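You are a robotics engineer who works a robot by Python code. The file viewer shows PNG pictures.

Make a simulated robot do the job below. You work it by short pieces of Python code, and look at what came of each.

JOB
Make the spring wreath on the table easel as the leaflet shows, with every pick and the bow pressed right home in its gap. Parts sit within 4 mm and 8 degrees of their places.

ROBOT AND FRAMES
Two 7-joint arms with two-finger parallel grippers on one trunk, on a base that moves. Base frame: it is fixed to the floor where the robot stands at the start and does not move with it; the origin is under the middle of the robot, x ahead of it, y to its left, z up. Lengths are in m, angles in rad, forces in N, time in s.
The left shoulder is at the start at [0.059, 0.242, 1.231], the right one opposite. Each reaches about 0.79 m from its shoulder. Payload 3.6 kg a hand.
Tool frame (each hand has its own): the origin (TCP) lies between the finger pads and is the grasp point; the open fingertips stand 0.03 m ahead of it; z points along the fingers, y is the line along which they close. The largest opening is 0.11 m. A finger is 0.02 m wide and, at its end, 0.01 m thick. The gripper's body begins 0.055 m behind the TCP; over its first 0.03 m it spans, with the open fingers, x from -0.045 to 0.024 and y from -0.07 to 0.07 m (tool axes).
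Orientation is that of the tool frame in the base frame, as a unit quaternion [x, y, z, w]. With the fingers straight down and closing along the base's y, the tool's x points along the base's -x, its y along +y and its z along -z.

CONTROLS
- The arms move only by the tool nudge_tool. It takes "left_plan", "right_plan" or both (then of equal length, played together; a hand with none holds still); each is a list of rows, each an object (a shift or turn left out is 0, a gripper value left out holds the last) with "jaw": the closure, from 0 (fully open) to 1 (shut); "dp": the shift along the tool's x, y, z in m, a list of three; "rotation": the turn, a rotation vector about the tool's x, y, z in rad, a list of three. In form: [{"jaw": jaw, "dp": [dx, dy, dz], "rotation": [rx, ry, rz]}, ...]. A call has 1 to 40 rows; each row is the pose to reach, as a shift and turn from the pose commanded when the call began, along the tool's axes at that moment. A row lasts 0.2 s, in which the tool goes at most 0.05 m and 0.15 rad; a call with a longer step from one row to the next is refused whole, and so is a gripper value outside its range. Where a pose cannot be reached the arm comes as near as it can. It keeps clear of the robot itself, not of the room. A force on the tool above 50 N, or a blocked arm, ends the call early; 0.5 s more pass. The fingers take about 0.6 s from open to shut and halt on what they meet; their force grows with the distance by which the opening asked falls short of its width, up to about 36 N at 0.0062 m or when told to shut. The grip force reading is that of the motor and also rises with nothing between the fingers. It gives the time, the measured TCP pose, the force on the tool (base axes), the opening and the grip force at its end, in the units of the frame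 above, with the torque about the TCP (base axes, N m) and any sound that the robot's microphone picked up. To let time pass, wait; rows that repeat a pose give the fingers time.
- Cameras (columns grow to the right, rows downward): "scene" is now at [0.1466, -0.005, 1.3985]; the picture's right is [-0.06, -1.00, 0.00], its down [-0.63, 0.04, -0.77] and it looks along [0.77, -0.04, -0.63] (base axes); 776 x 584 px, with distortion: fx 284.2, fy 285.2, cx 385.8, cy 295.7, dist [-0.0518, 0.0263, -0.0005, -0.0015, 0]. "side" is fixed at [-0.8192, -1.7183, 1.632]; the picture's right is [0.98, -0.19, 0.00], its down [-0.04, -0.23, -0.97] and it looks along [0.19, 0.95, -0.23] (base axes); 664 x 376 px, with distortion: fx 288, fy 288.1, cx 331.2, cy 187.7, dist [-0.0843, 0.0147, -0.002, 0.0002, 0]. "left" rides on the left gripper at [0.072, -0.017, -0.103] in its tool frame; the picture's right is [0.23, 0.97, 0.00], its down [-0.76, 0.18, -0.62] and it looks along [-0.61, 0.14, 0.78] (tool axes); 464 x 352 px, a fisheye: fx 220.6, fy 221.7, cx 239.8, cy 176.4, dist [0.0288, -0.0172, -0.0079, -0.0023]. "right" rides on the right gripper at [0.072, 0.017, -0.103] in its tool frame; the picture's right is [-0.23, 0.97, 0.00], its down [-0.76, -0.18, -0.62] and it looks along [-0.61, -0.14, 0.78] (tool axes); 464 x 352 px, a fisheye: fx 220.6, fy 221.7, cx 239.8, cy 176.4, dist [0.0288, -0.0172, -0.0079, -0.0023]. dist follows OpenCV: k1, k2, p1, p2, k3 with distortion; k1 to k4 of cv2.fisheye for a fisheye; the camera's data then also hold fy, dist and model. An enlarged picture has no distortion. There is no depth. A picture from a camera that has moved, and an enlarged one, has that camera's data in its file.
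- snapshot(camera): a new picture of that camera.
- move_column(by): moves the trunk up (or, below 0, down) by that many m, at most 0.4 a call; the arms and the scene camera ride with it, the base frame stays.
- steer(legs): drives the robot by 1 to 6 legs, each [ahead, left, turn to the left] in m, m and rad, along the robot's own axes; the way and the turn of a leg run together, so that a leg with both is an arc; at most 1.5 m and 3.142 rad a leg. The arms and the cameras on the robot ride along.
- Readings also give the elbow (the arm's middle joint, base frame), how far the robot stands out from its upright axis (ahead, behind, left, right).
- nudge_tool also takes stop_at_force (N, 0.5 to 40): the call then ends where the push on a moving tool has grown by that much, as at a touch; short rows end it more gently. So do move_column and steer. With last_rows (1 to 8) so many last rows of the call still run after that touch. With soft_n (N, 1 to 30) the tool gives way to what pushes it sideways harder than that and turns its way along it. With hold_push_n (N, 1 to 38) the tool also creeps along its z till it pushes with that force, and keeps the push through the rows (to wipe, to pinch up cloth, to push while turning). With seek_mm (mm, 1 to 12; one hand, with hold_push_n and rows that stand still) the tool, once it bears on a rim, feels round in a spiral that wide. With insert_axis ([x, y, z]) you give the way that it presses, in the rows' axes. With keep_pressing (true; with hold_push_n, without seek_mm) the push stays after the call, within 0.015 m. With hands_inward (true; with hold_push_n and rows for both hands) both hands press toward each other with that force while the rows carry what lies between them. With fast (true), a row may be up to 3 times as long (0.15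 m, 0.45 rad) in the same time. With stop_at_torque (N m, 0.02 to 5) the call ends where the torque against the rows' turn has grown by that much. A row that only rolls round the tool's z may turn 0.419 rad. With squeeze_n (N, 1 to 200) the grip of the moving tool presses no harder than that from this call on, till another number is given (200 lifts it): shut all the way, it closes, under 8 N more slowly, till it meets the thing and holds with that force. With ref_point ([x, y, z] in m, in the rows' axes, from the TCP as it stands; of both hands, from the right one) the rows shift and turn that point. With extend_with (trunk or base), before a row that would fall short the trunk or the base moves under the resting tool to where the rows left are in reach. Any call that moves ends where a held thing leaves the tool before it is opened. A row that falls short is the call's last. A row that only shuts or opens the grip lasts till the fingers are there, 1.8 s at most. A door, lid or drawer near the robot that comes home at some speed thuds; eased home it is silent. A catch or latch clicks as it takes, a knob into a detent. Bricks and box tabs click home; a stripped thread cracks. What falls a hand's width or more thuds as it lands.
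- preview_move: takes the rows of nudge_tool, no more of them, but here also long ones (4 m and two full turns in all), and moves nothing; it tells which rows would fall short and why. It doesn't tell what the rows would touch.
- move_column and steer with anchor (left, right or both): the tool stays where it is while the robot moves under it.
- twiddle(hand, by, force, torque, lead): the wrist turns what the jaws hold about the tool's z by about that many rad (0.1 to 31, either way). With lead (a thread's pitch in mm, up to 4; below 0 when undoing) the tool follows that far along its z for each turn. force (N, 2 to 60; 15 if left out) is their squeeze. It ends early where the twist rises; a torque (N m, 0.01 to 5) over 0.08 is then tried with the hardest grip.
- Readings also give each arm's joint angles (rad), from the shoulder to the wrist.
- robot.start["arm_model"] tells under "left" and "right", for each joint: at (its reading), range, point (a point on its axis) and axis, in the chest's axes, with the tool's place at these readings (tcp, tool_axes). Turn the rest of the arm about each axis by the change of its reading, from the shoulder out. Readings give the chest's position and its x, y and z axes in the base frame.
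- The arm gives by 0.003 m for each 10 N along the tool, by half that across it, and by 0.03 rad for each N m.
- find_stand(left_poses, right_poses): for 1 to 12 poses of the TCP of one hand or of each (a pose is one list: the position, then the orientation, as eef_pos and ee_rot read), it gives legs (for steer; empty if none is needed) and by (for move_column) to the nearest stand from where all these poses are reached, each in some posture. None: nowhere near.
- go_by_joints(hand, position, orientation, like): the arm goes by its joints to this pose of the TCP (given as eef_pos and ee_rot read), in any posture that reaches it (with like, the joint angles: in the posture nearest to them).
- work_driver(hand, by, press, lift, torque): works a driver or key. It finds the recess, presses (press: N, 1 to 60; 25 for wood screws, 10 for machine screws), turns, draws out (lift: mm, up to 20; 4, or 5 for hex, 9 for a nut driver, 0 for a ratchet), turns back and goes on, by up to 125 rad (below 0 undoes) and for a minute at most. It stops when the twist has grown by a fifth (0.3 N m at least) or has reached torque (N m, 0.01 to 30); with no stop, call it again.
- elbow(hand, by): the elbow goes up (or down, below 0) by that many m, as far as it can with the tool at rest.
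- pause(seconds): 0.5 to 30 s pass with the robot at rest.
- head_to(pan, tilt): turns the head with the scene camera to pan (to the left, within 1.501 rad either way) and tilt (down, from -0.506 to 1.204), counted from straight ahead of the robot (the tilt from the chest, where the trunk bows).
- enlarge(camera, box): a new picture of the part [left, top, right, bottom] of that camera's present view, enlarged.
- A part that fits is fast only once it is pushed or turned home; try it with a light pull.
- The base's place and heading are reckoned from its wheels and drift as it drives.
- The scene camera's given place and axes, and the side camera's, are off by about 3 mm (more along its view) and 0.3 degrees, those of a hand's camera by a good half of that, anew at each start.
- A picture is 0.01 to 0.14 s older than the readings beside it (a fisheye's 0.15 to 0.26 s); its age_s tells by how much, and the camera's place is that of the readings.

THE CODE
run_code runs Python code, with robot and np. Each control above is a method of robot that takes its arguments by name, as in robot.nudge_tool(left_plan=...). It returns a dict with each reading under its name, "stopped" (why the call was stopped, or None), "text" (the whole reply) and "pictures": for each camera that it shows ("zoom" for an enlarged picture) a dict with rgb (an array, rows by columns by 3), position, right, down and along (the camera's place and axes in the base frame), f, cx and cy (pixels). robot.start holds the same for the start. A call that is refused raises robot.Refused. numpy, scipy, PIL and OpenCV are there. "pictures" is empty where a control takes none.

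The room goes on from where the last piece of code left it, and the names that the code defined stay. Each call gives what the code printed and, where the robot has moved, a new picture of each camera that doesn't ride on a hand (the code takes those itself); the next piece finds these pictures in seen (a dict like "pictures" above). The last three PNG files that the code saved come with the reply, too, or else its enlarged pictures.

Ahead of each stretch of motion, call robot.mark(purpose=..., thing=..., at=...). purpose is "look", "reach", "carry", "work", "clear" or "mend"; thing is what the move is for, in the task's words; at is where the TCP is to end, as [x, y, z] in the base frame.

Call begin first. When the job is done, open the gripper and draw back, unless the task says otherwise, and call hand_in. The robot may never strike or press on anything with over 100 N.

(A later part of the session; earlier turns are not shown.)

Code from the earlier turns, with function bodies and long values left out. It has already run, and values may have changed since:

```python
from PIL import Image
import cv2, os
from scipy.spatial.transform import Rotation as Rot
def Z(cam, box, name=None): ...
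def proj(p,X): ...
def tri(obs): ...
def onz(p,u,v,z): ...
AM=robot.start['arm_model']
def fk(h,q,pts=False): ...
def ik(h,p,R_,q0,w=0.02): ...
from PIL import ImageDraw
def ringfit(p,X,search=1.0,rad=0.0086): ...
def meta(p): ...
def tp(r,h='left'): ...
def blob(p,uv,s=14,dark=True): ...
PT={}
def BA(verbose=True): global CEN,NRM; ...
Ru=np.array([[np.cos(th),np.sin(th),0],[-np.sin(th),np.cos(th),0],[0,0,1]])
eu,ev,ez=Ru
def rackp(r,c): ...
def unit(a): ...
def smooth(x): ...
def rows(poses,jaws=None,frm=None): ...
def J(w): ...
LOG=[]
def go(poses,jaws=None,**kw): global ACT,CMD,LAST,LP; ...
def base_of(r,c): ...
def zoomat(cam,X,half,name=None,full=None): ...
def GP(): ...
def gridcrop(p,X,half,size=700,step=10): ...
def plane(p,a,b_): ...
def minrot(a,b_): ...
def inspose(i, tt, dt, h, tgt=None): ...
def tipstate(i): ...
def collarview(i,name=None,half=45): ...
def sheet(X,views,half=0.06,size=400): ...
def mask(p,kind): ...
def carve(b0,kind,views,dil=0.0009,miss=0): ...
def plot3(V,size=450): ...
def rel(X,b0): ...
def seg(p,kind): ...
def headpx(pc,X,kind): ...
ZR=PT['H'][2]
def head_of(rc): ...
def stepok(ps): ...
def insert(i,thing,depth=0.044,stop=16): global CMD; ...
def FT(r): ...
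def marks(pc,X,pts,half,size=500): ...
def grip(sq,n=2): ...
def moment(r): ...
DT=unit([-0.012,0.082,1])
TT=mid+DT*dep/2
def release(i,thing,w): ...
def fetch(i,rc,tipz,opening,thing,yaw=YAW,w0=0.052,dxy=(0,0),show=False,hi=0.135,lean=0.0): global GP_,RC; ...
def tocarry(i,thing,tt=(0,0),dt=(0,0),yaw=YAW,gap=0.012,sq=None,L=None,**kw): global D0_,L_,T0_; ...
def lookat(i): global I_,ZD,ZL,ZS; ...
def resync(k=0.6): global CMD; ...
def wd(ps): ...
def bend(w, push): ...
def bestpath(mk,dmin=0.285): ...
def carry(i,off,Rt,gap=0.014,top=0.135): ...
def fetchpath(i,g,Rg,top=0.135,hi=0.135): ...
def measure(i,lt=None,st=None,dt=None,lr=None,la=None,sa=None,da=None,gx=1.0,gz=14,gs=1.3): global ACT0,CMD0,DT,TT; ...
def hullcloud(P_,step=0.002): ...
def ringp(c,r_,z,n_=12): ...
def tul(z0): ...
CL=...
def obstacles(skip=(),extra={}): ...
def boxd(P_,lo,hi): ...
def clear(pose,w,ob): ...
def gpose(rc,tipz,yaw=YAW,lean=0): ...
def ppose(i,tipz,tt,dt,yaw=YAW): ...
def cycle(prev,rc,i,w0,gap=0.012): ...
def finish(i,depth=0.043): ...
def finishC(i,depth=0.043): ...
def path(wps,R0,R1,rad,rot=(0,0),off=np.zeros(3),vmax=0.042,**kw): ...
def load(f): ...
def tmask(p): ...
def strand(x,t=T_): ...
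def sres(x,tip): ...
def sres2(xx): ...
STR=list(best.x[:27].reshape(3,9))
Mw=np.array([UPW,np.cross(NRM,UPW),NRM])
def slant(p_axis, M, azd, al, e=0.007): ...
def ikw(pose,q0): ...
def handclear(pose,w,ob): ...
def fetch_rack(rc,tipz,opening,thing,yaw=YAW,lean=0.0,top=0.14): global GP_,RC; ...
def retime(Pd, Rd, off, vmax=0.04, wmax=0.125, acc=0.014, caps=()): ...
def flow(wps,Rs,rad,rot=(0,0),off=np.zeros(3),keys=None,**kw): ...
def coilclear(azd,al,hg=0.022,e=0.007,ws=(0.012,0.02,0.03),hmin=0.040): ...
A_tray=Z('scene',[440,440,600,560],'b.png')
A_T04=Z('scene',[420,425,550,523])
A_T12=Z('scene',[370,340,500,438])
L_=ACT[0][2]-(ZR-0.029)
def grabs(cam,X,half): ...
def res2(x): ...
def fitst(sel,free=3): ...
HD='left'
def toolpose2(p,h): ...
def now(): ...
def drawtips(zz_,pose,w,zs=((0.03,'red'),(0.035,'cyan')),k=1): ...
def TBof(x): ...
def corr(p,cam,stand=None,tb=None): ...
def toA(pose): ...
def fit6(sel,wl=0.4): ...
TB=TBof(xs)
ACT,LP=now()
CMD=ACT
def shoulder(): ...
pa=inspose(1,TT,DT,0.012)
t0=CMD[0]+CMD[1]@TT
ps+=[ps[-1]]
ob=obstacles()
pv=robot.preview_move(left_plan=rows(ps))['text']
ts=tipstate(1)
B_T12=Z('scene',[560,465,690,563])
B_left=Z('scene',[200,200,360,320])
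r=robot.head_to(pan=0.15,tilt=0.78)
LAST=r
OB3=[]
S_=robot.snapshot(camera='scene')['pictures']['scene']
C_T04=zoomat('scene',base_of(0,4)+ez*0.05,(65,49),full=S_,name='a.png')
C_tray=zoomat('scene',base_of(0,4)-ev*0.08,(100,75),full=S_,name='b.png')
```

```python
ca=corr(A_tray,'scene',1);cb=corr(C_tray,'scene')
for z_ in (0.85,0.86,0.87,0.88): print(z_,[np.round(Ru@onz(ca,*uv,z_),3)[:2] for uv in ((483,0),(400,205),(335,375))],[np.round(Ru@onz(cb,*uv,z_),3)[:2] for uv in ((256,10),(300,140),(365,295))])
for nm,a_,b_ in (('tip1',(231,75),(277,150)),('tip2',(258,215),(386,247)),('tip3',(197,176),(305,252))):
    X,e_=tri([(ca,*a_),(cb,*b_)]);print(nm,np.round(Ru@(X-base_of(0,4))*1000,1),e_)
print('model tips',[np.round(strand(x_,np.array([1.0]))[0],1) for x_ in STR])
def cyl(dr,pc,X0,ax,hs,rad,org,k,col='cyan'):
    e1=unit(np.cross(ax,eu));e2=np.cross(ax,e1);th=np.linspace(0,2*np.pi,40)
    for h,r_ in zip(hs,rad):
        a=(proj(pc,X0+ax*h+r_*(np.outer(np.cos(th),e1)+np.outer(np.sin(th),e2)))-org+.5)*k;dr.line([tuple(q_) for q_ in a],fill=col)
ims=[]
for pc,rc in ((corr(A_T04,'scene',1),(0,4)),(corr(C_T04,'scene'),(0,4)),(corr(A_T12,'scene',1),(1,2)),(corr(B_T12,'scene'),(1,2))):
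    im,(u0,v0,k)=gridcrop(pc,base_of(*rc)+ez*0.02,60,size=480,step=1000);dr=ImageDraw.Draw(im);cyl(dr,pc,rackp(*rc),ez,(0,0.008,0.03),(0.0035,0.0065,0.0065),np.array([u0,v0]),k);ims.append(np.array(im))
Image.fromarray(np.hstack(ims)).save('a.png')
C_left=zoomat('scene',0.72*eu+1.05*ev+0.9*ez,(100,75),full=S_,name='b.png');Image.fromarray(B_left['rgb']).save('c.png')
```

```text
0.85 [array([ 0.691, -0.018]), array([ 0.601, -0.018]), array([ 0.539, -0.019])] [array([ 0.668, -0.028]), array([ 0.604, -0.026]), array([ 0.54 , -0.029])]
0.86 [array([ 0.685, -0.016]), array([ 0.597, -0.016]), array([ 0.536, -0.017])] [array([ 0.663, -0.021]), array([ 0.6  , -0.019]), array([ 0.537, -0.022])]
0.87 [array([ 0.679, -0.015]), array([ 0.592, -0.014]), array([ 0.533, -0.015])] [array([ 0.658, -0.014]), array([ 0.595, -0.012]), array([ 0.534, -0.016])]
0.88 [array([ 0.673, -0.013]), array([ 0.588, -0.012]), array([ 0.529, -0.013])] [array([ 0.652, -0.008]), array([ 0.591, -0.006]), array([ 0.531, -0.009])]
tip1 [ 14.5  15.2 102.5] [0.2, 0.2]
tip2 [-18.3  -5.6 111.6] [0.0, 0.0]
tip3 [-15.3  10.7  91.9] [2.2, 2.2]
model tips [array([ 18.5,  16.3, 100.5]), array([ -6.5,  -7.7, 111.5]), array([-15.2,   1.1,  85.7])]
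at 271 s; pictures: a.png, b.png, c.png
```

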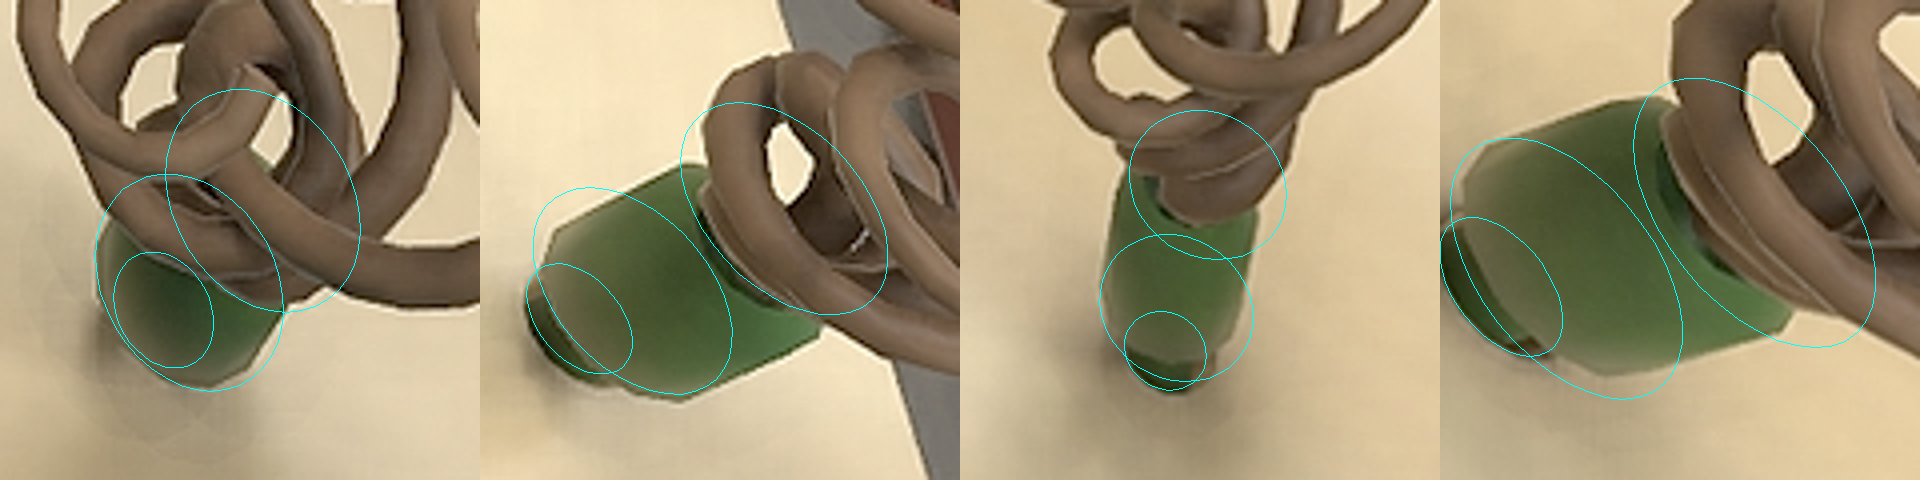

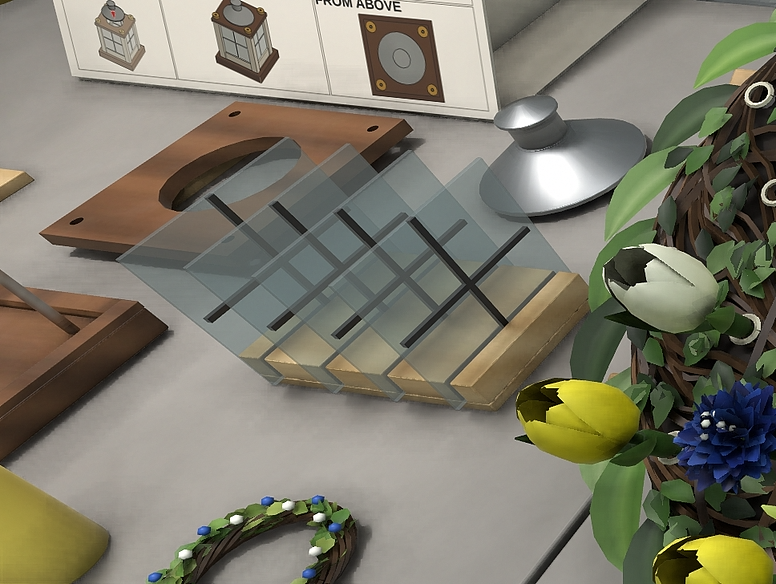

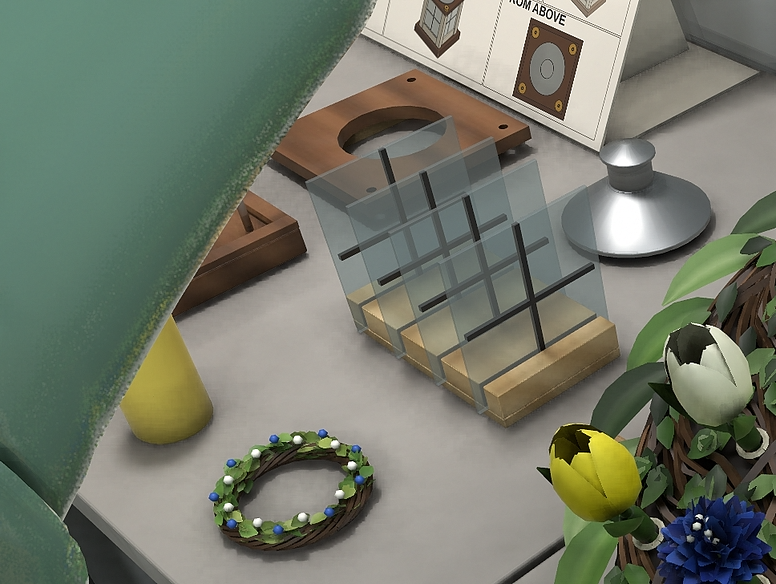

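```python
STATE={'left':dict(CMD=CMD,ACT=ACT)}
def use(h):
    global HD,CMD,ACT,LP
    STATE[HD]=dict(CMD=CMD,ACT=ACT);HD=h;ACT,LP=now();CMD=STATE[h]['CMD'] if h in STATE else ACT
def ikw(pose,q0,w=0.02):
    Cp_=TB[0]@np.array(LAST['chest position'])+TB[1];CR_=TB[0]@np.array(LAST['chest axes']).T
    q,e1,e2=ik(HD,CR_.T@(pose[0]-Cp_),CR_.T@pose[1],np.array(q0),w);o=fk(HD,q,True)[2]
    return q,round(e1*1000,1),round(e2,3),Ru@(Cp_+CR_@o[3])
def follow(ps,q0=None,every=3):
    q=np.array(LAST[HD+'_joint angles'] if q0 is None else q0)
    for k,p_ in enumerate(ps):
        q,e1,e2,el=ikw(p_,q)
        if k%every==0 or k==len(ps)-1: print(k,np.round(q,2),e1,e2,'elbow',np.round(el,2),'tcp',np.round(Ru@p_[0],3))
    return q
use('right');print(Ru@CMD[0],Ru@shoulder())
GA=rackp(0,4)+ez*0.021-eu*0.0015;AL=55;E_=0.003
G=slant(GA,Ru,-60,AL,E_);PRE=(G[0]-G[1][:,2]*0.05,G[1]);G7=slant(PT[7]+NRM*0.015,Mw,-60,AL,E_)
print(wd([G]),wd([PRE]),wd([G7]))
rng=np.random.default_rng(0);rg=np.array(AM['right']['range']);sols=[]
for k in range(40):
    q0=np.r_[1.6,0.6,-1.5,2.0,rng.uniform(-2.8,2.8,3)];q,e1,e2,el=ikw(G,q0,0.002)
    if e1<1 and e2<0.01: sols.append(np.r_[q,el])
for s_ in sorted(sols,key=lambda s:(s[5]>0,s[9]))[::2]: print(np.round(s_,2))
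```

```text
[0.5373 0.1649 1.3018] [0.2855 0.088  1.2447]
(np.float64(0.36), np.float64(0.36)) (np.float64(0.354), np.float64(0.354)) (np.float64(0.397), np.float64(0.397))
[-0.93  1.62  0.01  2.06 -2.81 -0.36  0.64  0.31 -0.22  1.23]
[-0.58  0.75  0.3   2.06 -1.78  1.15 -1.59  0.17 -0.13  1.05]
[ 1.09  1.57 -1.98  2.06 -0.03  0.35 -2.52  0.3  -0.22  1.22]
[ 1.1   1.57 -1.98  2.06 -0.03  0.35 -2.52  0.3  -0.22  1.22]
[ 1.1   1.57 -1.99  2.06 -0.03  0.35 -2.52  0.3  -0.22  1.22]
[ 1.1   1.57 -1.99  2.06 -0.03  0.35 -2.52  0.3  -0.22  1.22]
[ 1.1   1.57 -1.99  2.06 -0.03  0.35 -2.52  0.3  -0.22  1.22]
[ 1.11  1.57 -1.99  2.06 -0.03  0.35 -2.52  0.3  -0.22  1.22]
[ 1.11  1.57 -2.    2.06 -0.03  0.35 -2.52  0.3  -0.22  1.22]
[ 1.11  1.57 -2.    2.06 -0.03  0.35 -2.52  0.3  -0.22  1.22]
[-0.99  1.87 -0.1   2.06  0.8   0.54  2.95  0.38 -0.21  1.26]
[-1.07  2.08 -0.18  2.06  1.03  0.78  2.68  0.43 -0.19  1.28]
at 271 s; pictures: none, as the robot has not moved
```

```python
OFFT=np.array([0,0,0.03-E_])
def Rsl(azd,al,M=Ru): return slant(np.zeros(3),M,azd,al)[1]
def keysR(a0,l0,a1,l1,n=25): return [Rsl(a0+(a1-a0)*t,l0+(l1-l0)*t) for t in np.linspace(0,1,n)]
print(Ru@Rsl(180,0),Ru@Rsl(-180,0))
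t0=CMD[0]+CMD[1]@OFFT;tp_=PRE[0]+PRE[1]@OFFT
Rs=keysR(-180,0,-60,AL);Rs[0]=CMD[1]
w1=tp_-G[1][:,2]*0.07+ez*0.05+eu*0.05
ps=flow([t0,w1+ez*0.10,tp_-G[1][:,2]*0.05,tp_],Rs,[0.12,(0.06,0.04)],rot=(0.0,0.06),off=OFFT,caps=[(-0.02,0,0.018)])
print(len(ps),stepok(ps),wd(ps));q=follow(ps,every=2)
print(robot.preview_move(left_plan=None,right_plan=rows(ps))['text'] if 0 else robot.preview_move(right_plan=rows(ps))['text'])
PSR=ps
```

```text
[[-1. -0.  0.]
 [-0.  1.  0.]
 [ 0.  0. -1.]] [[-1.  0.  0.]
 [ 0.  1.  0.]
 [ 0.  0. -1.]]
25 (np.float64(0.0382), 0.122) (np.float64(0.334), np.float64(0.359))
0 [ 2.28  0.76 -1.39  2.07 -1.73  2.34 -2.55] 0.0 0.0 elbow [ 0.48 -0.11  1.39] tcp [0.537 0.159 1.297]
2 [ 2.22  0.91 -1.44  2.15 -1.77  2.34 -2.53] 0.0 0.0 elbow [ 0.46 -0.14  1.36] tcp [0.539 0.119 1.262]
4 [ 2.15  1.05 -1.49  2.16 -1.79  2.34 -2.44] 0.0 0.0 elbow [ 0.44 -0.17  1.33] tcp [0.542 0.084 1.232]
6 [ 2.08  1.18 -1.52  2.14 -1.78  2.32 -2.34] 0.0 0.0 elbow [ 0.42 -0.19  1.3 ] tcp [0.544 0.055 1.208]
8 [ 2.01  1.3  -1.54  2.11 -1.74  2.26 -2.24] 0.0 0.0 elbow [ 0.39 -0.21  1.28] tcp [0.545 0.029 1.187]
10 [ 1.95  1.43 -1.56  2.08 -1.68  2.15 -2.12] 0.0 0.0 elbow [ 0.35 -0.22  1.26] tcp [0.545 0.004 1.165]
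12 [ 1.89  1.57 -1.6   2.07 -1.59  2.   -2.01] 0.0 0.0 elbow [ 0.31 -0.22  1.25] tcp [ 0.542 -0.018  1.141]
14 [ 1.86  1.7  -1.68  2.06 -1.48  1.81 -1.9 ] 0.0 0.0 elbow [ 0.27 -0.22  1.24] tcp [ 0.536 -0.037  1.114]
16 [ 1.84  1.85 -1.79  2.07 -1.37  1.59 -1.82] 0.0 0.0 elbow [ 0.23 -0.22  1.23] tcp [ 0.528 -0.052  1.082]
18 [ 1.86  1.99 -1.97  2.11 -1.27  1.33 -1.76] 0.0 0.0 elbow [ 0.18 -0.21  1.21] tcp [ 0.516 -0.059  1.042]
20 [ 1.92  2.12 -2.27  2.12 -1.2   1.03 -1.77] 0.0 0.0 elbow [ 0.15 -0.19  1.19] tcp [ 0.497 -0.052  0.978]
22 [ 1.98  2.03 -2.52  2.08 -1.1   0.81 -1.83] 0.0 0.0 elbow [ 0.17 -0.2   1.18] tcp [ 0.499 -0.03   0.929]
24 [ 1.83  1.86 -2.52  2.08 -0.8   0.6  -1.97] 0.0 0.0 elbow [ 0.21 -0.21  1.21] tcp [ 0.507 -0.016  0.917]
every row is in reach
at 271 s; pictures: scene, side
```

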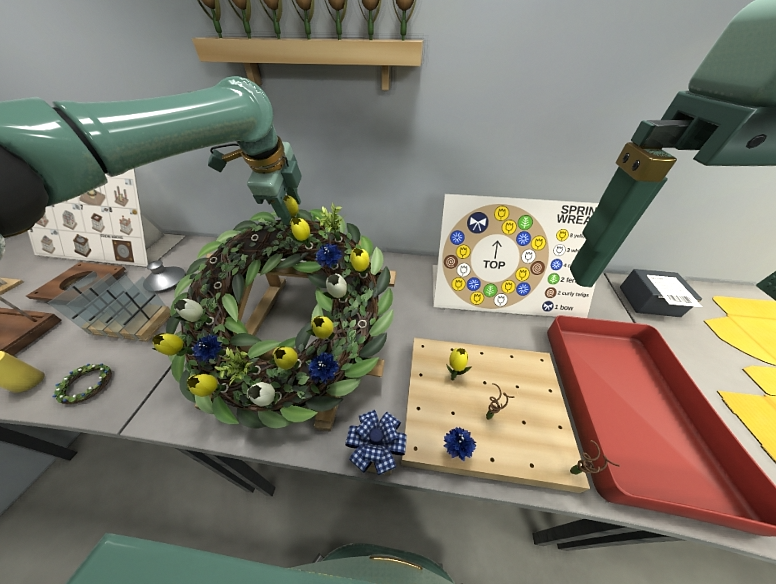

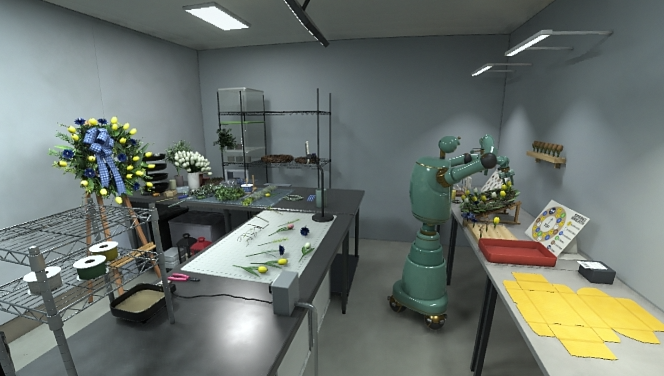

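```python
def go(poses,jaws=None,other=None,**kw):
    global CMD,LAST,ACT,LP
    plans={HD+'_plan':rows(poses,jaws)};oh='left' if HD=='right' else 'right'
    if other is not None: plans[oh+'_plan']=rows(other[0],other[1],frm=STATE[oh]['CMD'])
    r=robot.nudge_tool(**plans,**kw);LAST=r
    ACT,LP=now();CMD=poses[-1]
    if other is not None: STATE[oh]['CMD']=other[0][-1]
    e=ACT[0]-CMD[0];er=Rot.from_matrix(ACT[1]@CMD[1].T).as_rotvec()
    extra=[l for l in r['text'].split('\n') if not l.startswith(('t:','left_','right_','trunk','robot x','stands','chest','head pan'))]
    print('t',r['t'],'rows',len(poses),'stopped',r['stopped'],'err',np.round(Ru@e*1000,1),np.round(Ru@er*1000,1),'F',r[HD+'_ft_force'],'T',r[HD+'_torque'],'w',r[HD+'_gripper_width'],r[HD+'_grip_force'],'q',r[HD+'_joint angles'],extra)
    LOG.append((CMD,ACT,tp(r,HD)));return r
def prev(ps): return robot.preview_move(**{HD+'_plan':rows(ps)})['text']
def mk_obs(skip=()):
    ob=obstacles(skip=skip)
    uu=np.linspace(0.49,0.85,120);vv=np.linspace(-0.3,-0.015,100)
    ob['tray']=np.vstack([np.c_[uu,np.full(120,-0.015),np.full(120,0.869)],np.c_[np.full(100,0.488),vv,np.full(100,0.869)]])@Ru
    ob['bow']=np.array([0.52,0.375,0.868])@Ru+CL['bow']@Ru
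    return ob
def hclear(pose,w,ob,lim=25):
    res={}
    for k,P_ in ob.items():
        Q=(P_-pose[0])@pose[1];Q=Q[np.linalg.norm(Q,axis=1)<0.33]
        if not len(Q): continue
        A=Q.copy();A[:,1]=np.abs(A[:,1]);Cy=np.c_[np.hypot(Q[:,0],Q[:,1]),np.zeros(len(Q)),Q[:,2]];Qc=Q*[1,1 if HD=='left' else -1,1]
        res[k]=round(1000*min(boxd(A,(-.0105,w/2,0.008),(.0105,w/2+.0108,.034)),boxd(A,(-.011,w/2,-0.055),(.011,w/2+.018,.008)),boxd(Q,(-.026,-.072,-.085),(.026,.072,-.055)),boxd(Q,(-.036,-.076,-.12),(.036,.076,-.08)),boxd(Q,(-.05,-.026,-.125),(0,.026,-.056)),boxd(Qc,(.05,-.042,-.145),(.11,.008,-.085)),boxd(Cy,(-1,-1,-.25),(.055,1,-.115))),1)
    return dict(sorted([(k,float(v)) for k,v in res.items() if v<lim],key=lambda t:t[1]))
PRE=(G[0]-G[1][:,2]*0.045,G[1]);tp_=PRE[0]+PRE[1]@OFFT
ps=flow([t0,tp_-G[1][:,2]*0.06+ez*0.06+eu*0.02,tp_-G[1][:,2]*0.04,tp_],Rs,[0.15,(0.03,0.035)],rot=(0.0,0.05),off=OFFT,caps=[(-0.02,0,0.018)])
ob=mk_obs();print(len(ps),stepok(ps),wd(ps),[hclear(p_,0.035,ob) for p_ in ps[-8:]],hclear(G,0.035,ob));PSR=ps
# carry: stem tip in the tool
TW_=G[1].T@(-ez*(0.021+0.029))+OFFT;DW_=G[1].T@(-ez)
def twigcarry(start,TW_,DW_,i,azd,gap=0.012,mid=None):
    t0=start[0]+start[1]@TW_;Rt=Rsl(azd,AL,Mw);Rt=minrot(Rt@DW_,-NRM)@Rt
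    w=[t0,np.r_[t0[:2],ZR+0.16]]+(mid or [])+[PT[i]+NRM*0.085,PT[i]+NRM*gap]
    return flow(w,[start[1],Rt],[(0.11,0.08)]+[0.1]*(len(w)-4)+[(0.07,0.06)],rot=(0.07,0.06),off=TW_,caps=[(0,0.035,0.014),(-0.03,0,0.018)])
cs=twigcarry(G,TW_,DW_,7,-62,mid=[np.array([0.64,0.16,ZR+0.17])@Ru]);ob2=mk_obs(skip=[(0,4)])
print(len(cs),wd(cs),[(k,hclear(p_,0.013,ob2)) for k,p_ in enumerate(cs) if hclear(p_,0.013,ob2)])
tw=(CL['T']-[0,0,0.021]);tw=np.vstack([tw,np.c_[np.zeros((20,2)),np.linspace(-0.05,0,20)]])@Ru@G[1]+OFFT
from scipy.spatial import cKDTree
def pclear(pts,ps,ob,lim=25):
    T_={k:cKDTree(v[::3]) for k,v in ob.items()};out={}
    for j,(p_,R_) in enumerate(ps):
        W_=p_+pts@R_.T
        for k,t in T_.items():
            d=t.query(W_,distance_upper_bound=lim*1e-3)[0].min()*1000
            if d<out.get(k,(lim,0))[0]: out[k]=(round(float(d),1),j)
    return out
tw=np.vstack([tw[:-20:10],tw[-20:]]);print(pclear(tw,cs,ob2))
print(prev(PSR[2::3]+[G]+cs[1::2]+[G7]));q=follow(PSR+[G]+cs+[G7],every=6)
```

```text
25 (np.float64(0.0352), 0.12) (np.float64(0.319), np.float64(0.356)) [{}, {}, {}, {}, {}, {}, {'tray': 20.1, (0, 4): 23.0}, {'tray': 18.3, (0, 4): 19.5}] {(0, 4): 6.5, 'tray': 10.0}
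21 (np.float64(0.245), np.float64(0.366)) [(0, {'tray': 18.0}), (20, {8: 24.7})]
{}
right hand would fall short: row 17, 18, 19, 20 (row 17: joint 5 at its end (1 is at the shoulder); short by 0.073 m and 0.052 rad; another posture of the arm reaches the last pose; with extend_with the robot looks for a place from which the rows are in reach)
0 [ 2.27  0.76 -1.39  2.08 -1.73  2.34 -2.54] 0.0 0.0 elbow [ 0.48 -0.11  1.39] tcp [0.537 0.161 1.296]
6 [ 2.    1.13 -1.46  2.22 -1.73  2.2  -2.17] 0.0 0.0 elbow [ 0.43 -0.18  1.3 ] tcp [0.535 0.083 1.191]
12 [ 1.77  1.55 -1.54  2.21 -1.53  1.81 -1.82] 0.0 0.0 elbow [ 0.32 -0.22  1.25] tcp [0.529 0.024 1.118]
18 [ 1.7   1.95 -1.91  2.18 -1.21  1.17 -1.72] 0.0 0.0 elbow [ 0.19 -0.21  1.23] tcp [ 0.51  -0.032  1.03 ]
24 [ 1.8   1.83 -2.52  2.08 -0.73  0.56 -2.01] 0.0 0.0 elbow [ 0.22 -0.22  1.21] tcp [ 0.509 -0.012  0.914]
30 [ 1.35  1.82 -1.93  2.29 -0.84  0.48 -1.66] 0.0 0.0 elbow [ 0.23 -0.22  1.25] tcp [0.528 0.02  0.983]
36 [ 1.28  1.38 -1.47  2.46 -2.21  0.46 -0.03] 5.4 0.024 elbow [ 0.37 -0.21  1.21] tcp [0.612 0.167 1.086]
42 [ 1.05  0.48 -1.18  2.17 -2.81  1.05 -0.06] 13.0 0.16 elbow [ 0.53 -0.03  1.08] tcp [0.646 0.397 1.092]
47 [ 0.38  0.08 -0.69  1.84 -2.81  0.9  -0.87] 9.3 0.127 elbow [0.4  0.08 0.95] tcp [0.693 0.419 0.994]
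at 271 s; pictures: scene, side
```

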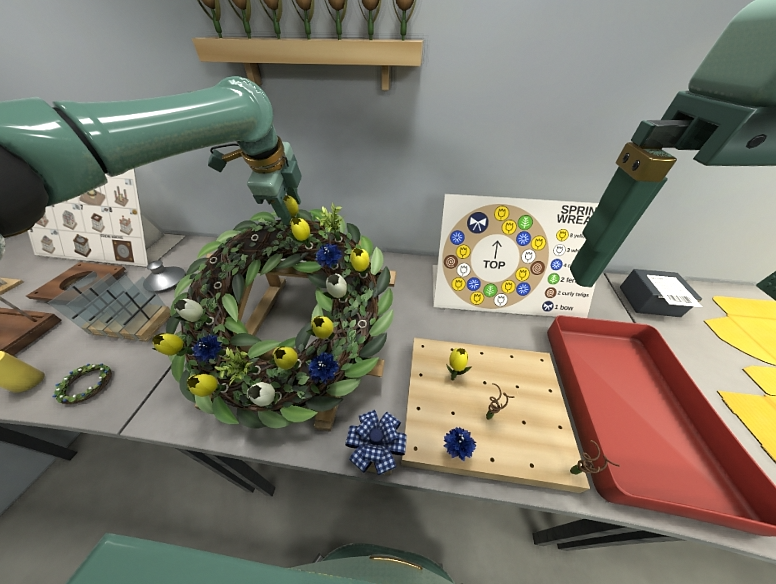

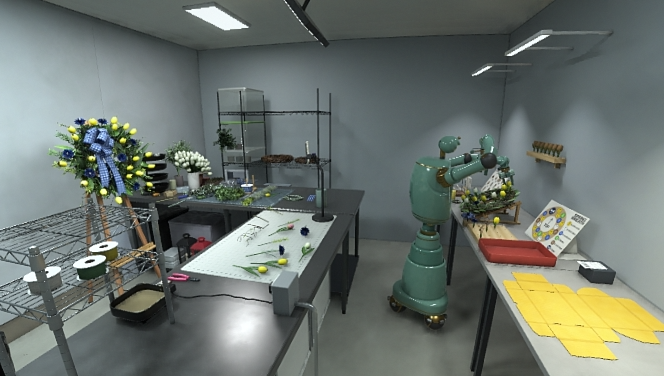

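```python
def twigcarry(start,TW_,DW_,i,azd,gap=0.012,mid=None,up=0.085):
    t0=start[0]+start[1]@TW_;Rt=Rsl(azd,AL,Mw);Rt=minrot(Rt@DW_,-NRM)@Rt
    w=[t0,np.r_[t0[:2],ZR+up]]+(mid or [])+[PT[i]+NRM*0.085,PT[i]+NRM*gap]
    return flow(w,[start[1],Rt],[(0.065,0.07)]+[0.1]*(len(w)-4)+[(0.07,0.06)],rot=(0.05,0.08),off=TW_,caps=[(0,0.035,0.014),(-0.03,0,0.018)])
for azd in (-85,-95,-105):
    cs=twigcarry(G,TW_,DW_,7,azd,mid=[np.array([0.69,0.09,ZR+0.16])@Ru]);G7=slant(PT[7]+NRM*0.012,Mw,azd,AL,E_)
    print('azd',azd,len(cs),wd(cs),[(k,hclear(p_,0.013,ob2)) for k,p_ in enumerate(cs) if hclear(p_,0.013,ob2)],hclear(G7,0.03,ob2,40),pclear(tw,cs+[G7],ob2))
    bk=(G7[0]-G7[1][:,2]*0.07,G7[1])
    print(prev(PSR[2::3]+[G]+cs+[G7,bk]));q=follow(PSR+[G]+cs+[G7,bk],every=5)
```

```text
azd -85 22 (np.float64(0.302), np.float64(0.397)) [(0, {'tray': 17.5})] {6: 35.3, 8: 38.5} {}
every row is in reach
0 [ 2.27  0.76 -1.39  2.08 -1.73  2.34 -2.54] 0.0 0.0 elbow [ 0.48 -0.11  1.39] tcp [0.537 0.161 1.296]
5 [ 2.04  1.07 -1.46  2.22 -1.74  2.24 -2.24] 0.0 0.0 elbow [ 0.45 -0.17  1.31] tcp [0.535 0.094 1.204]
10 [ 1.83  1.4  -1.5   2.22 -1.62  1.98 -1.92] 0.0 0.0 elbow [ 0.36 -0.21  1.26] tcp [0.532 0.043 1.142]
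15 [ 1.7   1.76 -1.68  2.21 -1.39  1.51 -1.72] 0.0 0.0 elbow [ 0.25 -0.22  1.24] tcp [ 0.521 -0.004  1.079]
20 [ 1.78  2.04 -2.22  2.12 -1.06  0.92 -1.83] 0.0 0.0 elbow [ 0.17 -0.2   1.21] tcp [ 0.499 -0.048  0.973]
25 [ 1.63  1.57 -2.52  2.06 -0.03  0.35 -2.52] 0.1 0.001 elbow [ 0.3  -0.22  1.22] tcp [0.528 0.02  0.888]
30 [ 1.38  1.79 -1.97  2.26 -0.83  0.46 -1.68] 0.0 0.0 elbow [ 0.24 -0.22  1.24] tcp [0.534 0.022 0.975]
35 [ 1.52  1.41 -1.66  2.15 -1.21  0.59 -1.15] 0.0 0.0 elbow [ 0.36 -0.22  1.23] tcp [0.657 0.1   1.072]
40 [ 1.54  0.89 -1.62  2.22 -2.11  0.54 -0.3 ] 0.0 0.0 elbow [ 0.5  -0.14  1.21] tcp [0.657 0.288 1.095]
45 [ 1.41  0.45 -1.59  1.95 -2.47  0.65 -0.1 ] 0.0 0.0 elbow [ 0.57 -0.02  1.17] tcp [0.674 0.416 1.059]
49 [ 1.4   0.62 -1.66  1.98 -2.36  0.49 -0.19] 0.0 0.0 elbow [ 0.55 -0.07  1.17] tcp [0.682 0.359 1.03 ]
azd -95 22 (np.float64(0.303), np.float64(0.418)) [(0, {'tray': 17.5})] {6: 33.0} {}
every row is in reach
0 [ 2.27  0.76 -1.39  2.08 -1.73  2.34 -2.54] 0.0 0.0 elbow [ 0.48 -0.11  1.39] tcp [0.537 0.161 1.296]
5 [ 2.04  1.07 -1.46  2.22 -1.74  2.24 -2.24] 0.0 0.0 elbow [ 0.45 -0.17  1.31] tcp [0.535 0.094 1.204]
10 [ 1.83  1.4  -1.5   2.22 -1.62  1.98 -1.92] 0.0 0.0 elbow [ 0.36 -0.21  1.26] tcp [0.532 0.043 1.142]
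15 [ 1.7   1.76 -1.68  2.21 -1.39  1.51 -1.72] 0.0 0.0 elbow [ 0.25 -0.22  1.24] tcp [ 0.521 -0.004  1.079]
20 [ 1.78  2.04 -2.22  2.12 -1.06  0.92 -1.83] 0.0 0.0 elbow [ 0.17 -0.2   1.21] tcp [ 0.499 -0.048  0.973]
25 [ 1.63  1.57 -2.52  2.06 -0.03  0.35 -2.52] 0.1 0.001 elbow [ 0.3  -0.22  1.22] tcp [0.528 0.02  0.888]
30 [ 1.38  1.79 -1.97  2.26 -0.83  0.46 -1.68] 0.0 0.0 elbow [ 0.24 -0.22  1.24] tcp [0.534 0.022 0.975]
35 [ 1.53  1.39 -1.66  2.11 -1.17  0.68 -1.27] 0.0 0.0 elbow [ 0.37 -0.21  1.23] tcp [0.659 0.101 1.073]
40 [ 1.67  0.86 -1.73  2.12 -1.65  0.53 -0.76] 0.0 0.0 elbow [ 0.51 -0.13  1.24] tcp [0.661 0.288 1.096]
45 [ 1.58  0.43 -1.73  1.85 -1.97  0.5  -0.46] 0.0 0.0 elbow [ 0.58 -0.02  1.21] tcp [0.678 0.416 1.061]
49 [ 1.54  0.57 -1.74  1.85 -1.72  0.45 -0.79] 0.0 0.0 elbow [ 0.56 -0.06  1.2 ] tcp [0.694 0.359 1.036]
azd -105 22 (np.float64(0.304), np.float64(0.443)) [(0, {'tray': 17.5})] {6: 31.9, 5: 33.7} {}
every row is in reach
0 [ 2.27  0.76 -1.39  2.08 -1.73  2.34 -2.54] 0.0 0.0 elbow [ 0.48 -0.11  1.39] tcp [0.537 0.161 1.296]
5 [ 2.04  1.07 -1.46  2.22 -1.74  2.24 -2.24] 0.0 0.0 elbow [ 0.45 -0.17  1.31] tcp [0.535 0.094 1.204]
10 [ 1.83  1.4  -1.5   2.22 -1.62  1.98 -1.92] 0.0 0.0 elbow [ 0.36 -0.21  1.26] tcp [0.532 0.043 1.142]
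15 [ 1.7   1.76 -1.68  2.21 -1.39  1.51 -1.72] 0.0 0.0 elbow [ 0.25 -0.22  1.24] tcp [ 0.521 -0.004  1.079]
20 [ 1.78  2.04 -2.22  2.12 -1.06  0.92 -1.83] 0.0 0.0 elbow [ 0.17 -0.2   1.21] tcp [ 0.499 -0.048  0.973]
25 [ 1.63  1.57 -2.52  2.06 -0.03  0.35 -2.52] 0.1 0.001 elbow [ 0.3  -0.22  1.22] tcp [0.528 0.02  0.888]
30 [ 1.38  1.78 -1.97  2.26 -0.83  0.47 -1.68] 0.0 0.0 elbow [ 0.24 -0.22  1.24] tcp [0.534 0.022 0.975]
35 [ 1.55  1.36 -1.65  2.07 -1.14  0.77 -1.37] 0.0 0.0 elbow [ 0.38 -0.21  1.23] tcp [0.66  0.101 1.073]
40 [ 1.67  0.81 -1.69  2.02 -1.4   0.69 -1.15] 0.0 0.0 elbow [ 0.52 -0.12  1.24] tcp [0.664 0.288 1.097]
45 [ 1.63  0.38 -1.74  1.74 -1.52  0.59 -1.  ] 0.0 0.0 elbow [ 0.58 -0.    1.23] tcp [0.681 0.417 1.062]
49 [ 1.54  0.52 -1.68  1.7  -1.41  0.68 -1.3 ] 0.0 0.0 elbow [ 0.57 -0.04  1.2 ] tcp [0.707 0.362 1.041]
at 271 s; pictures: scene, side
```

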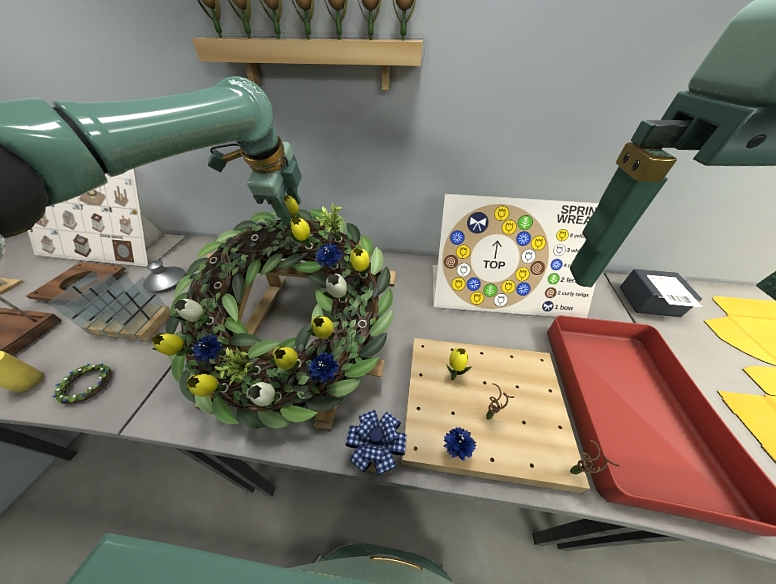

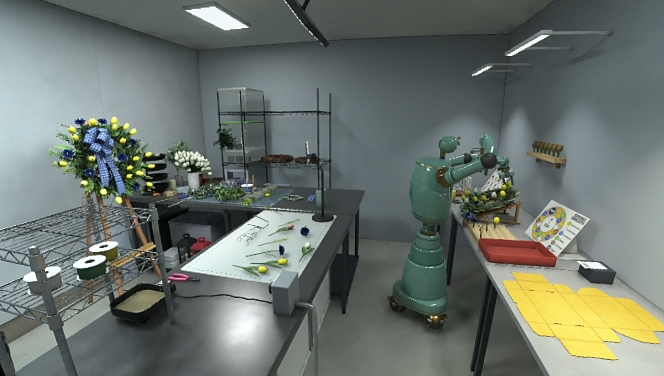

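```python
N=len(PSR);cL_=STATE['left']['CMD'];cL_=(cL_[0],cL_[1])
lp=[(cL_[0]+NRM*0.095*smooth(min(1,(k+1)/8)),cL_[1]) for k in range(N)]
pv=robot.preview_move(right_plan=rows(PSR),left_plan=rows(lp,frm=cL_))['text'];print(pv)
if pv.startswith('every'):
    robot.mark(purpose='reach',thing='curly twig',at=[float(x) for x in G[0]])
    r=go(PSR,[J(0.11)]*4+[J(0.11-0.075*min(1,(k+1)/8)) for k in range(N-4)],other=(lp,None));print('elbow',Ru@np.array(r['right_elbow']),r['left_ft_force'])
    Image.fromarray(LP['rgb']).resize((928,704),Image.BICUBIC).save('a.png')
    ZL=corr(zoomat('right',GA+ez*0.005,50,full=LP),'right');im,(u0,v0,k)=gridcrop(ZL,GA+ez*0.005,200,size=800,step=20);dr=ImageDraw.Draw(im)
    cyl(dr,ZL,rackp(0,4),ez,(0,0.008,0.027),(0.0035,0.0063,0.0063),np.array([u0,v0]),k);im.save('b.png')
    ZS=corr(zoomat('scene',GA-ev*0.03,(65,49)),'scene');drawtips(ZS,ACT,r['right_gripper_width'],zs=((0.034,'cyan'),)).save('c.png')
```

```text
every row is in reach
t 277.4 rows 25 stopped None err [-0.5  0.6  2.5] [-2.3 -1.4  2.9] F [0.6, -0.1, 0.3] T [0.0, -0.03, -0.02] w 0.0353 0.0 q [1.74, 1.831, -2.447, 2.094, -0.731, 0.564, -2.002] ["left joints allow a turn about the tool's z of: [2.618, -3.665]", "right joints allow a turn about the tool's z of: [5.585, -1.047]"]
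elbow [ 0.2184 -0.2106  1.2174] [-0.1, 0.0, 0.2]
at 277 s; pictures: scene, side, a.png, b.png, c.png
```

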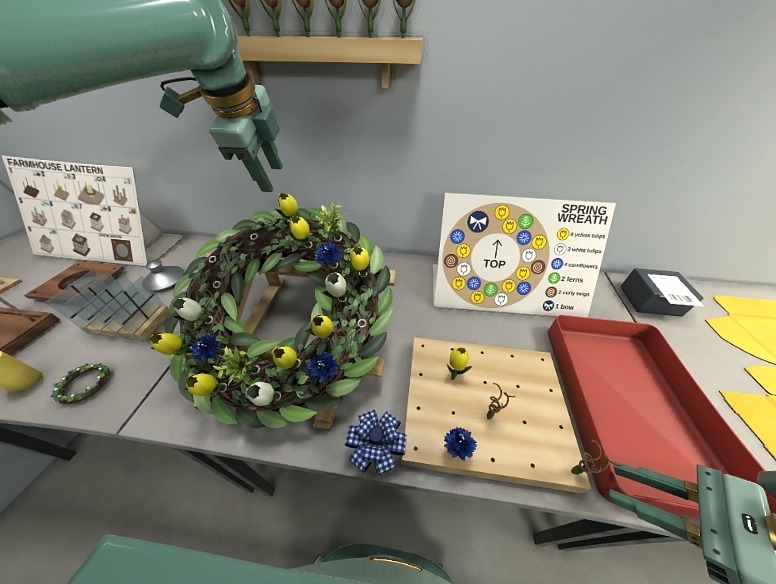

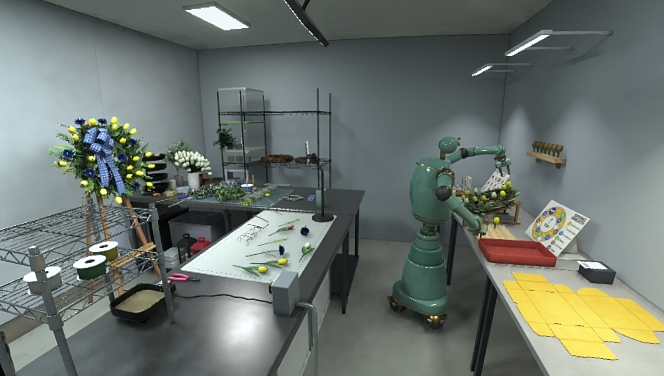

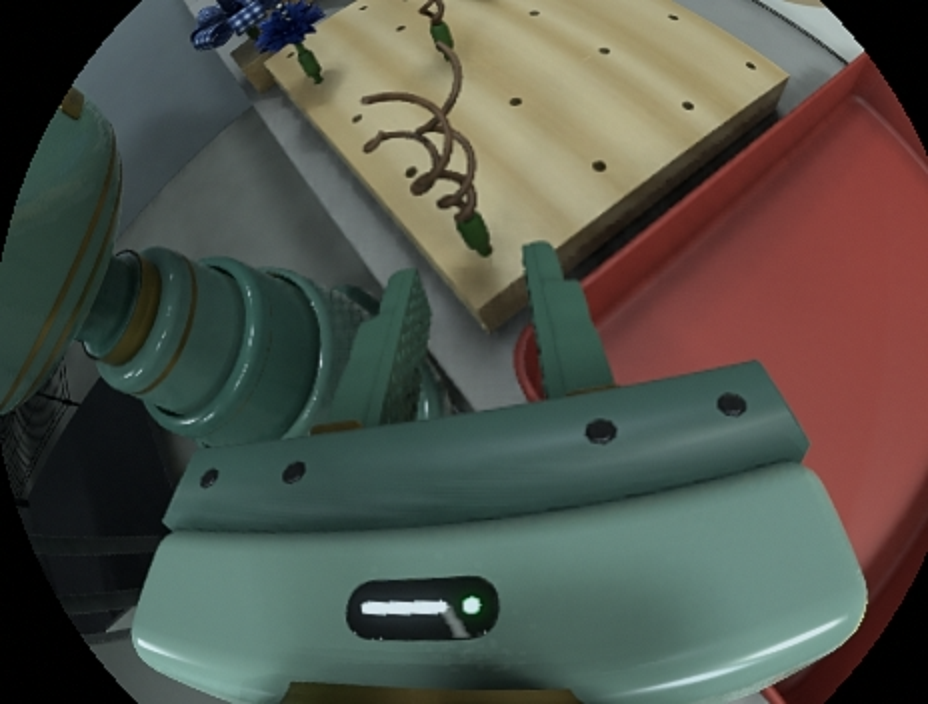

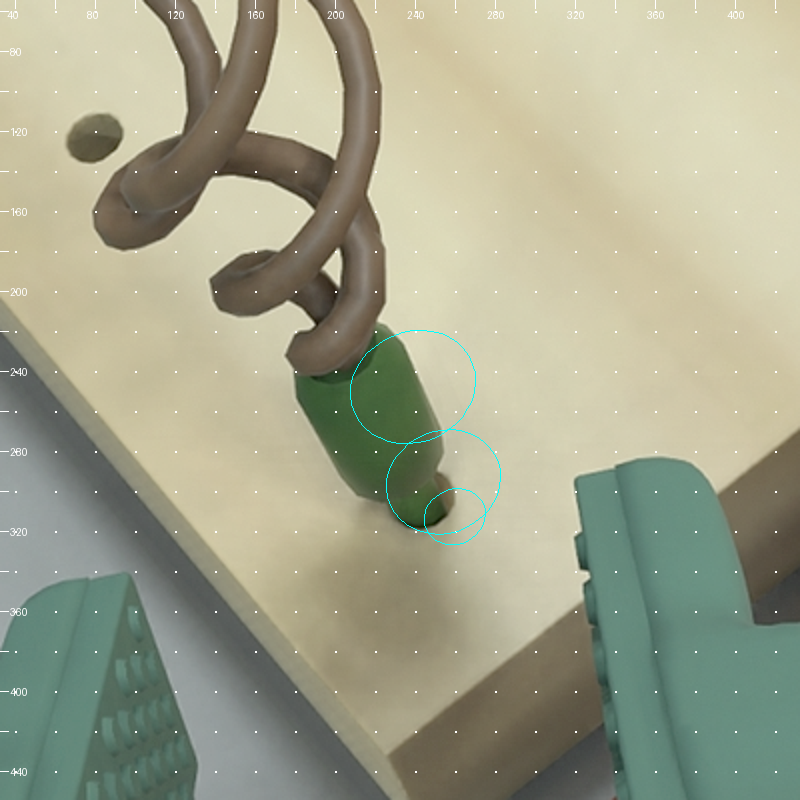

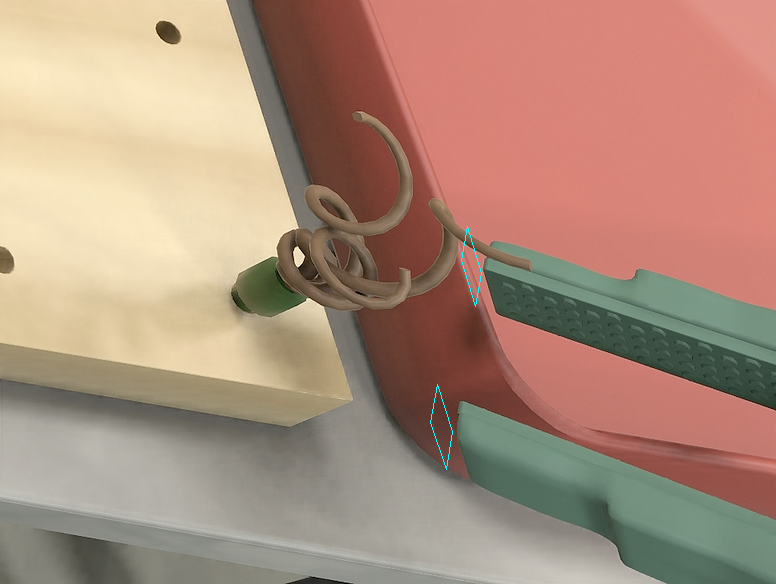

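```python
HO=[]
for rc in ((0,3),(0,2),(1,4),(1,3),(2,4),(2,3),(3,4),(3,3),(2,2)):
    p=zoomat('right',rackp(*rc),30,full=LP);pc=corr(p,'right');uv=proj(pc,rackp(*rc))[0];dist=np.linalg.norm(rackp(*rc)-pc['position']);k=p['f']/dist/1000
    g_=p['rgb'].astype(float).sum(2);g_=cv2.GaussianBlur(g_,(0,0),3);s_=45;u_,v_=int(uv[0]),int(uv[1]);cr=g_[max(0,v_-s_):v_+s_,max(0,u_-s_):u_+s_];j=np.unravel_index(cr.argmin(),cr.shape)
    b_=np.array([max(0,u_-s_)+j[1],max(0,v_-s_)+j[0]]);
    for it in range(2): b_=blob(p,b_,s=int(k*6.5))
    HO.append((rc,p,b_,k));print(rc,np.round((b_-uv)/k,1),round(k,1))
ims=[]
for rc,p,b_,k in HO:
    im=Image.fromarray(p['rgb']);dr=ImageDraw.Draw(im);dr.ellipse([b_[0]-2,b_[1]-2,b_[0]+2,b_[1]+2],fill='red');ims.append(np.array(im.crop((int(b_[0])-80,int(b_[1])-80,int(b_[0])+80,int(b_[1])+80))))
Image.fromarray(np.hstack(ims)).save('a.png')
zl=corr(zoomat('right',ACT[0]+ACT[1][:,2]*0.03,60,full=LP),'right');drawtips(zl,ACT,0.0353,k=2).save('b.png');ZF=zl
```

```text
(0, 3) [-0.9  1.2] 5.5
(0, 2) [-4.5 -2.8] 3.8
(1, 4) [-4.  -1.8] 5.4
(1, 3) [-4.2 -2.2] 4.3
(2, 4) [-4.9 -1.7] 3.2
(2, 3) [-4.7 -2.2] 2.8
(3, 4) [-5.8 -1.3] 1.8
(3, 3) [-5.4 -1.9] 2.1
(2, 2) [-4.8 -2.7] 2.8
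at 277 s; pictures: a.png, b.png
```

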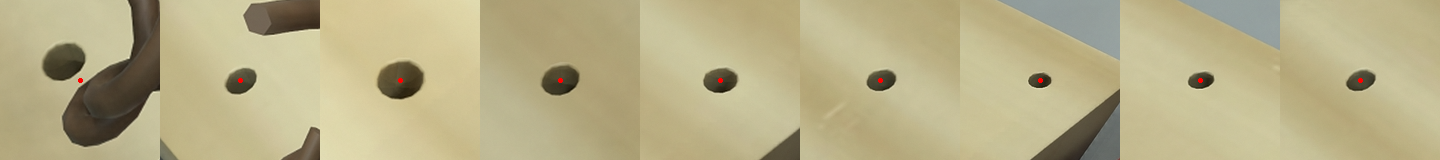

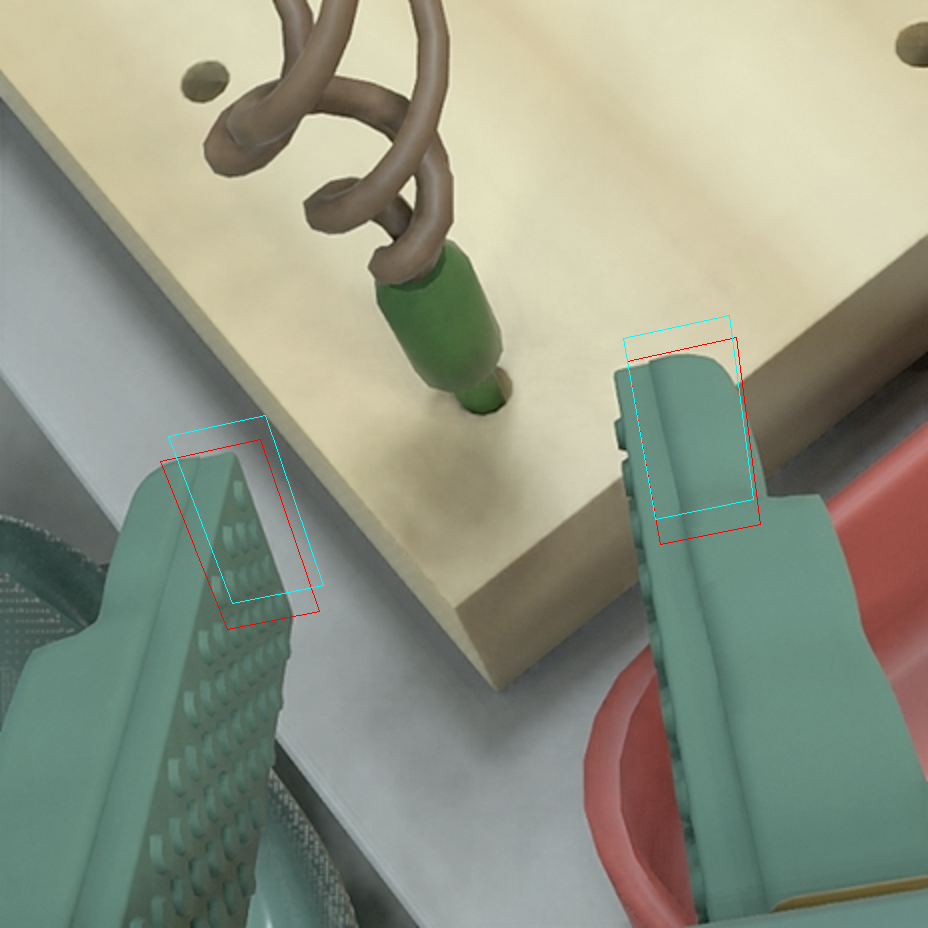

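```python
im=Image.fromarray(ZS['rgb']).crop((420,210,620,510)).resize((800,1200),Image.BICUBIC).point(lambda x:int(255*(x/255)**0.7));dr=ImageDraw.Draw(im)
for sx in(-1,1):
    for sy in(-1,1):
        a=(proj(ZS,ACT[0]+ACT[1]@np.array([sx*0.01,sy*0.0183,0.03]))[0]-[420,210]+.5)*4;dr.ellipse([a[0]-3,a[1]-3,a[0]+3,a[1]+3],fill='cyan');dr.text((a[0]-50,a[1]),f'x{sx} y{sy}',fill='white')
im.save('a.png')
```

```text
at 277 s; pictures: a.png
```

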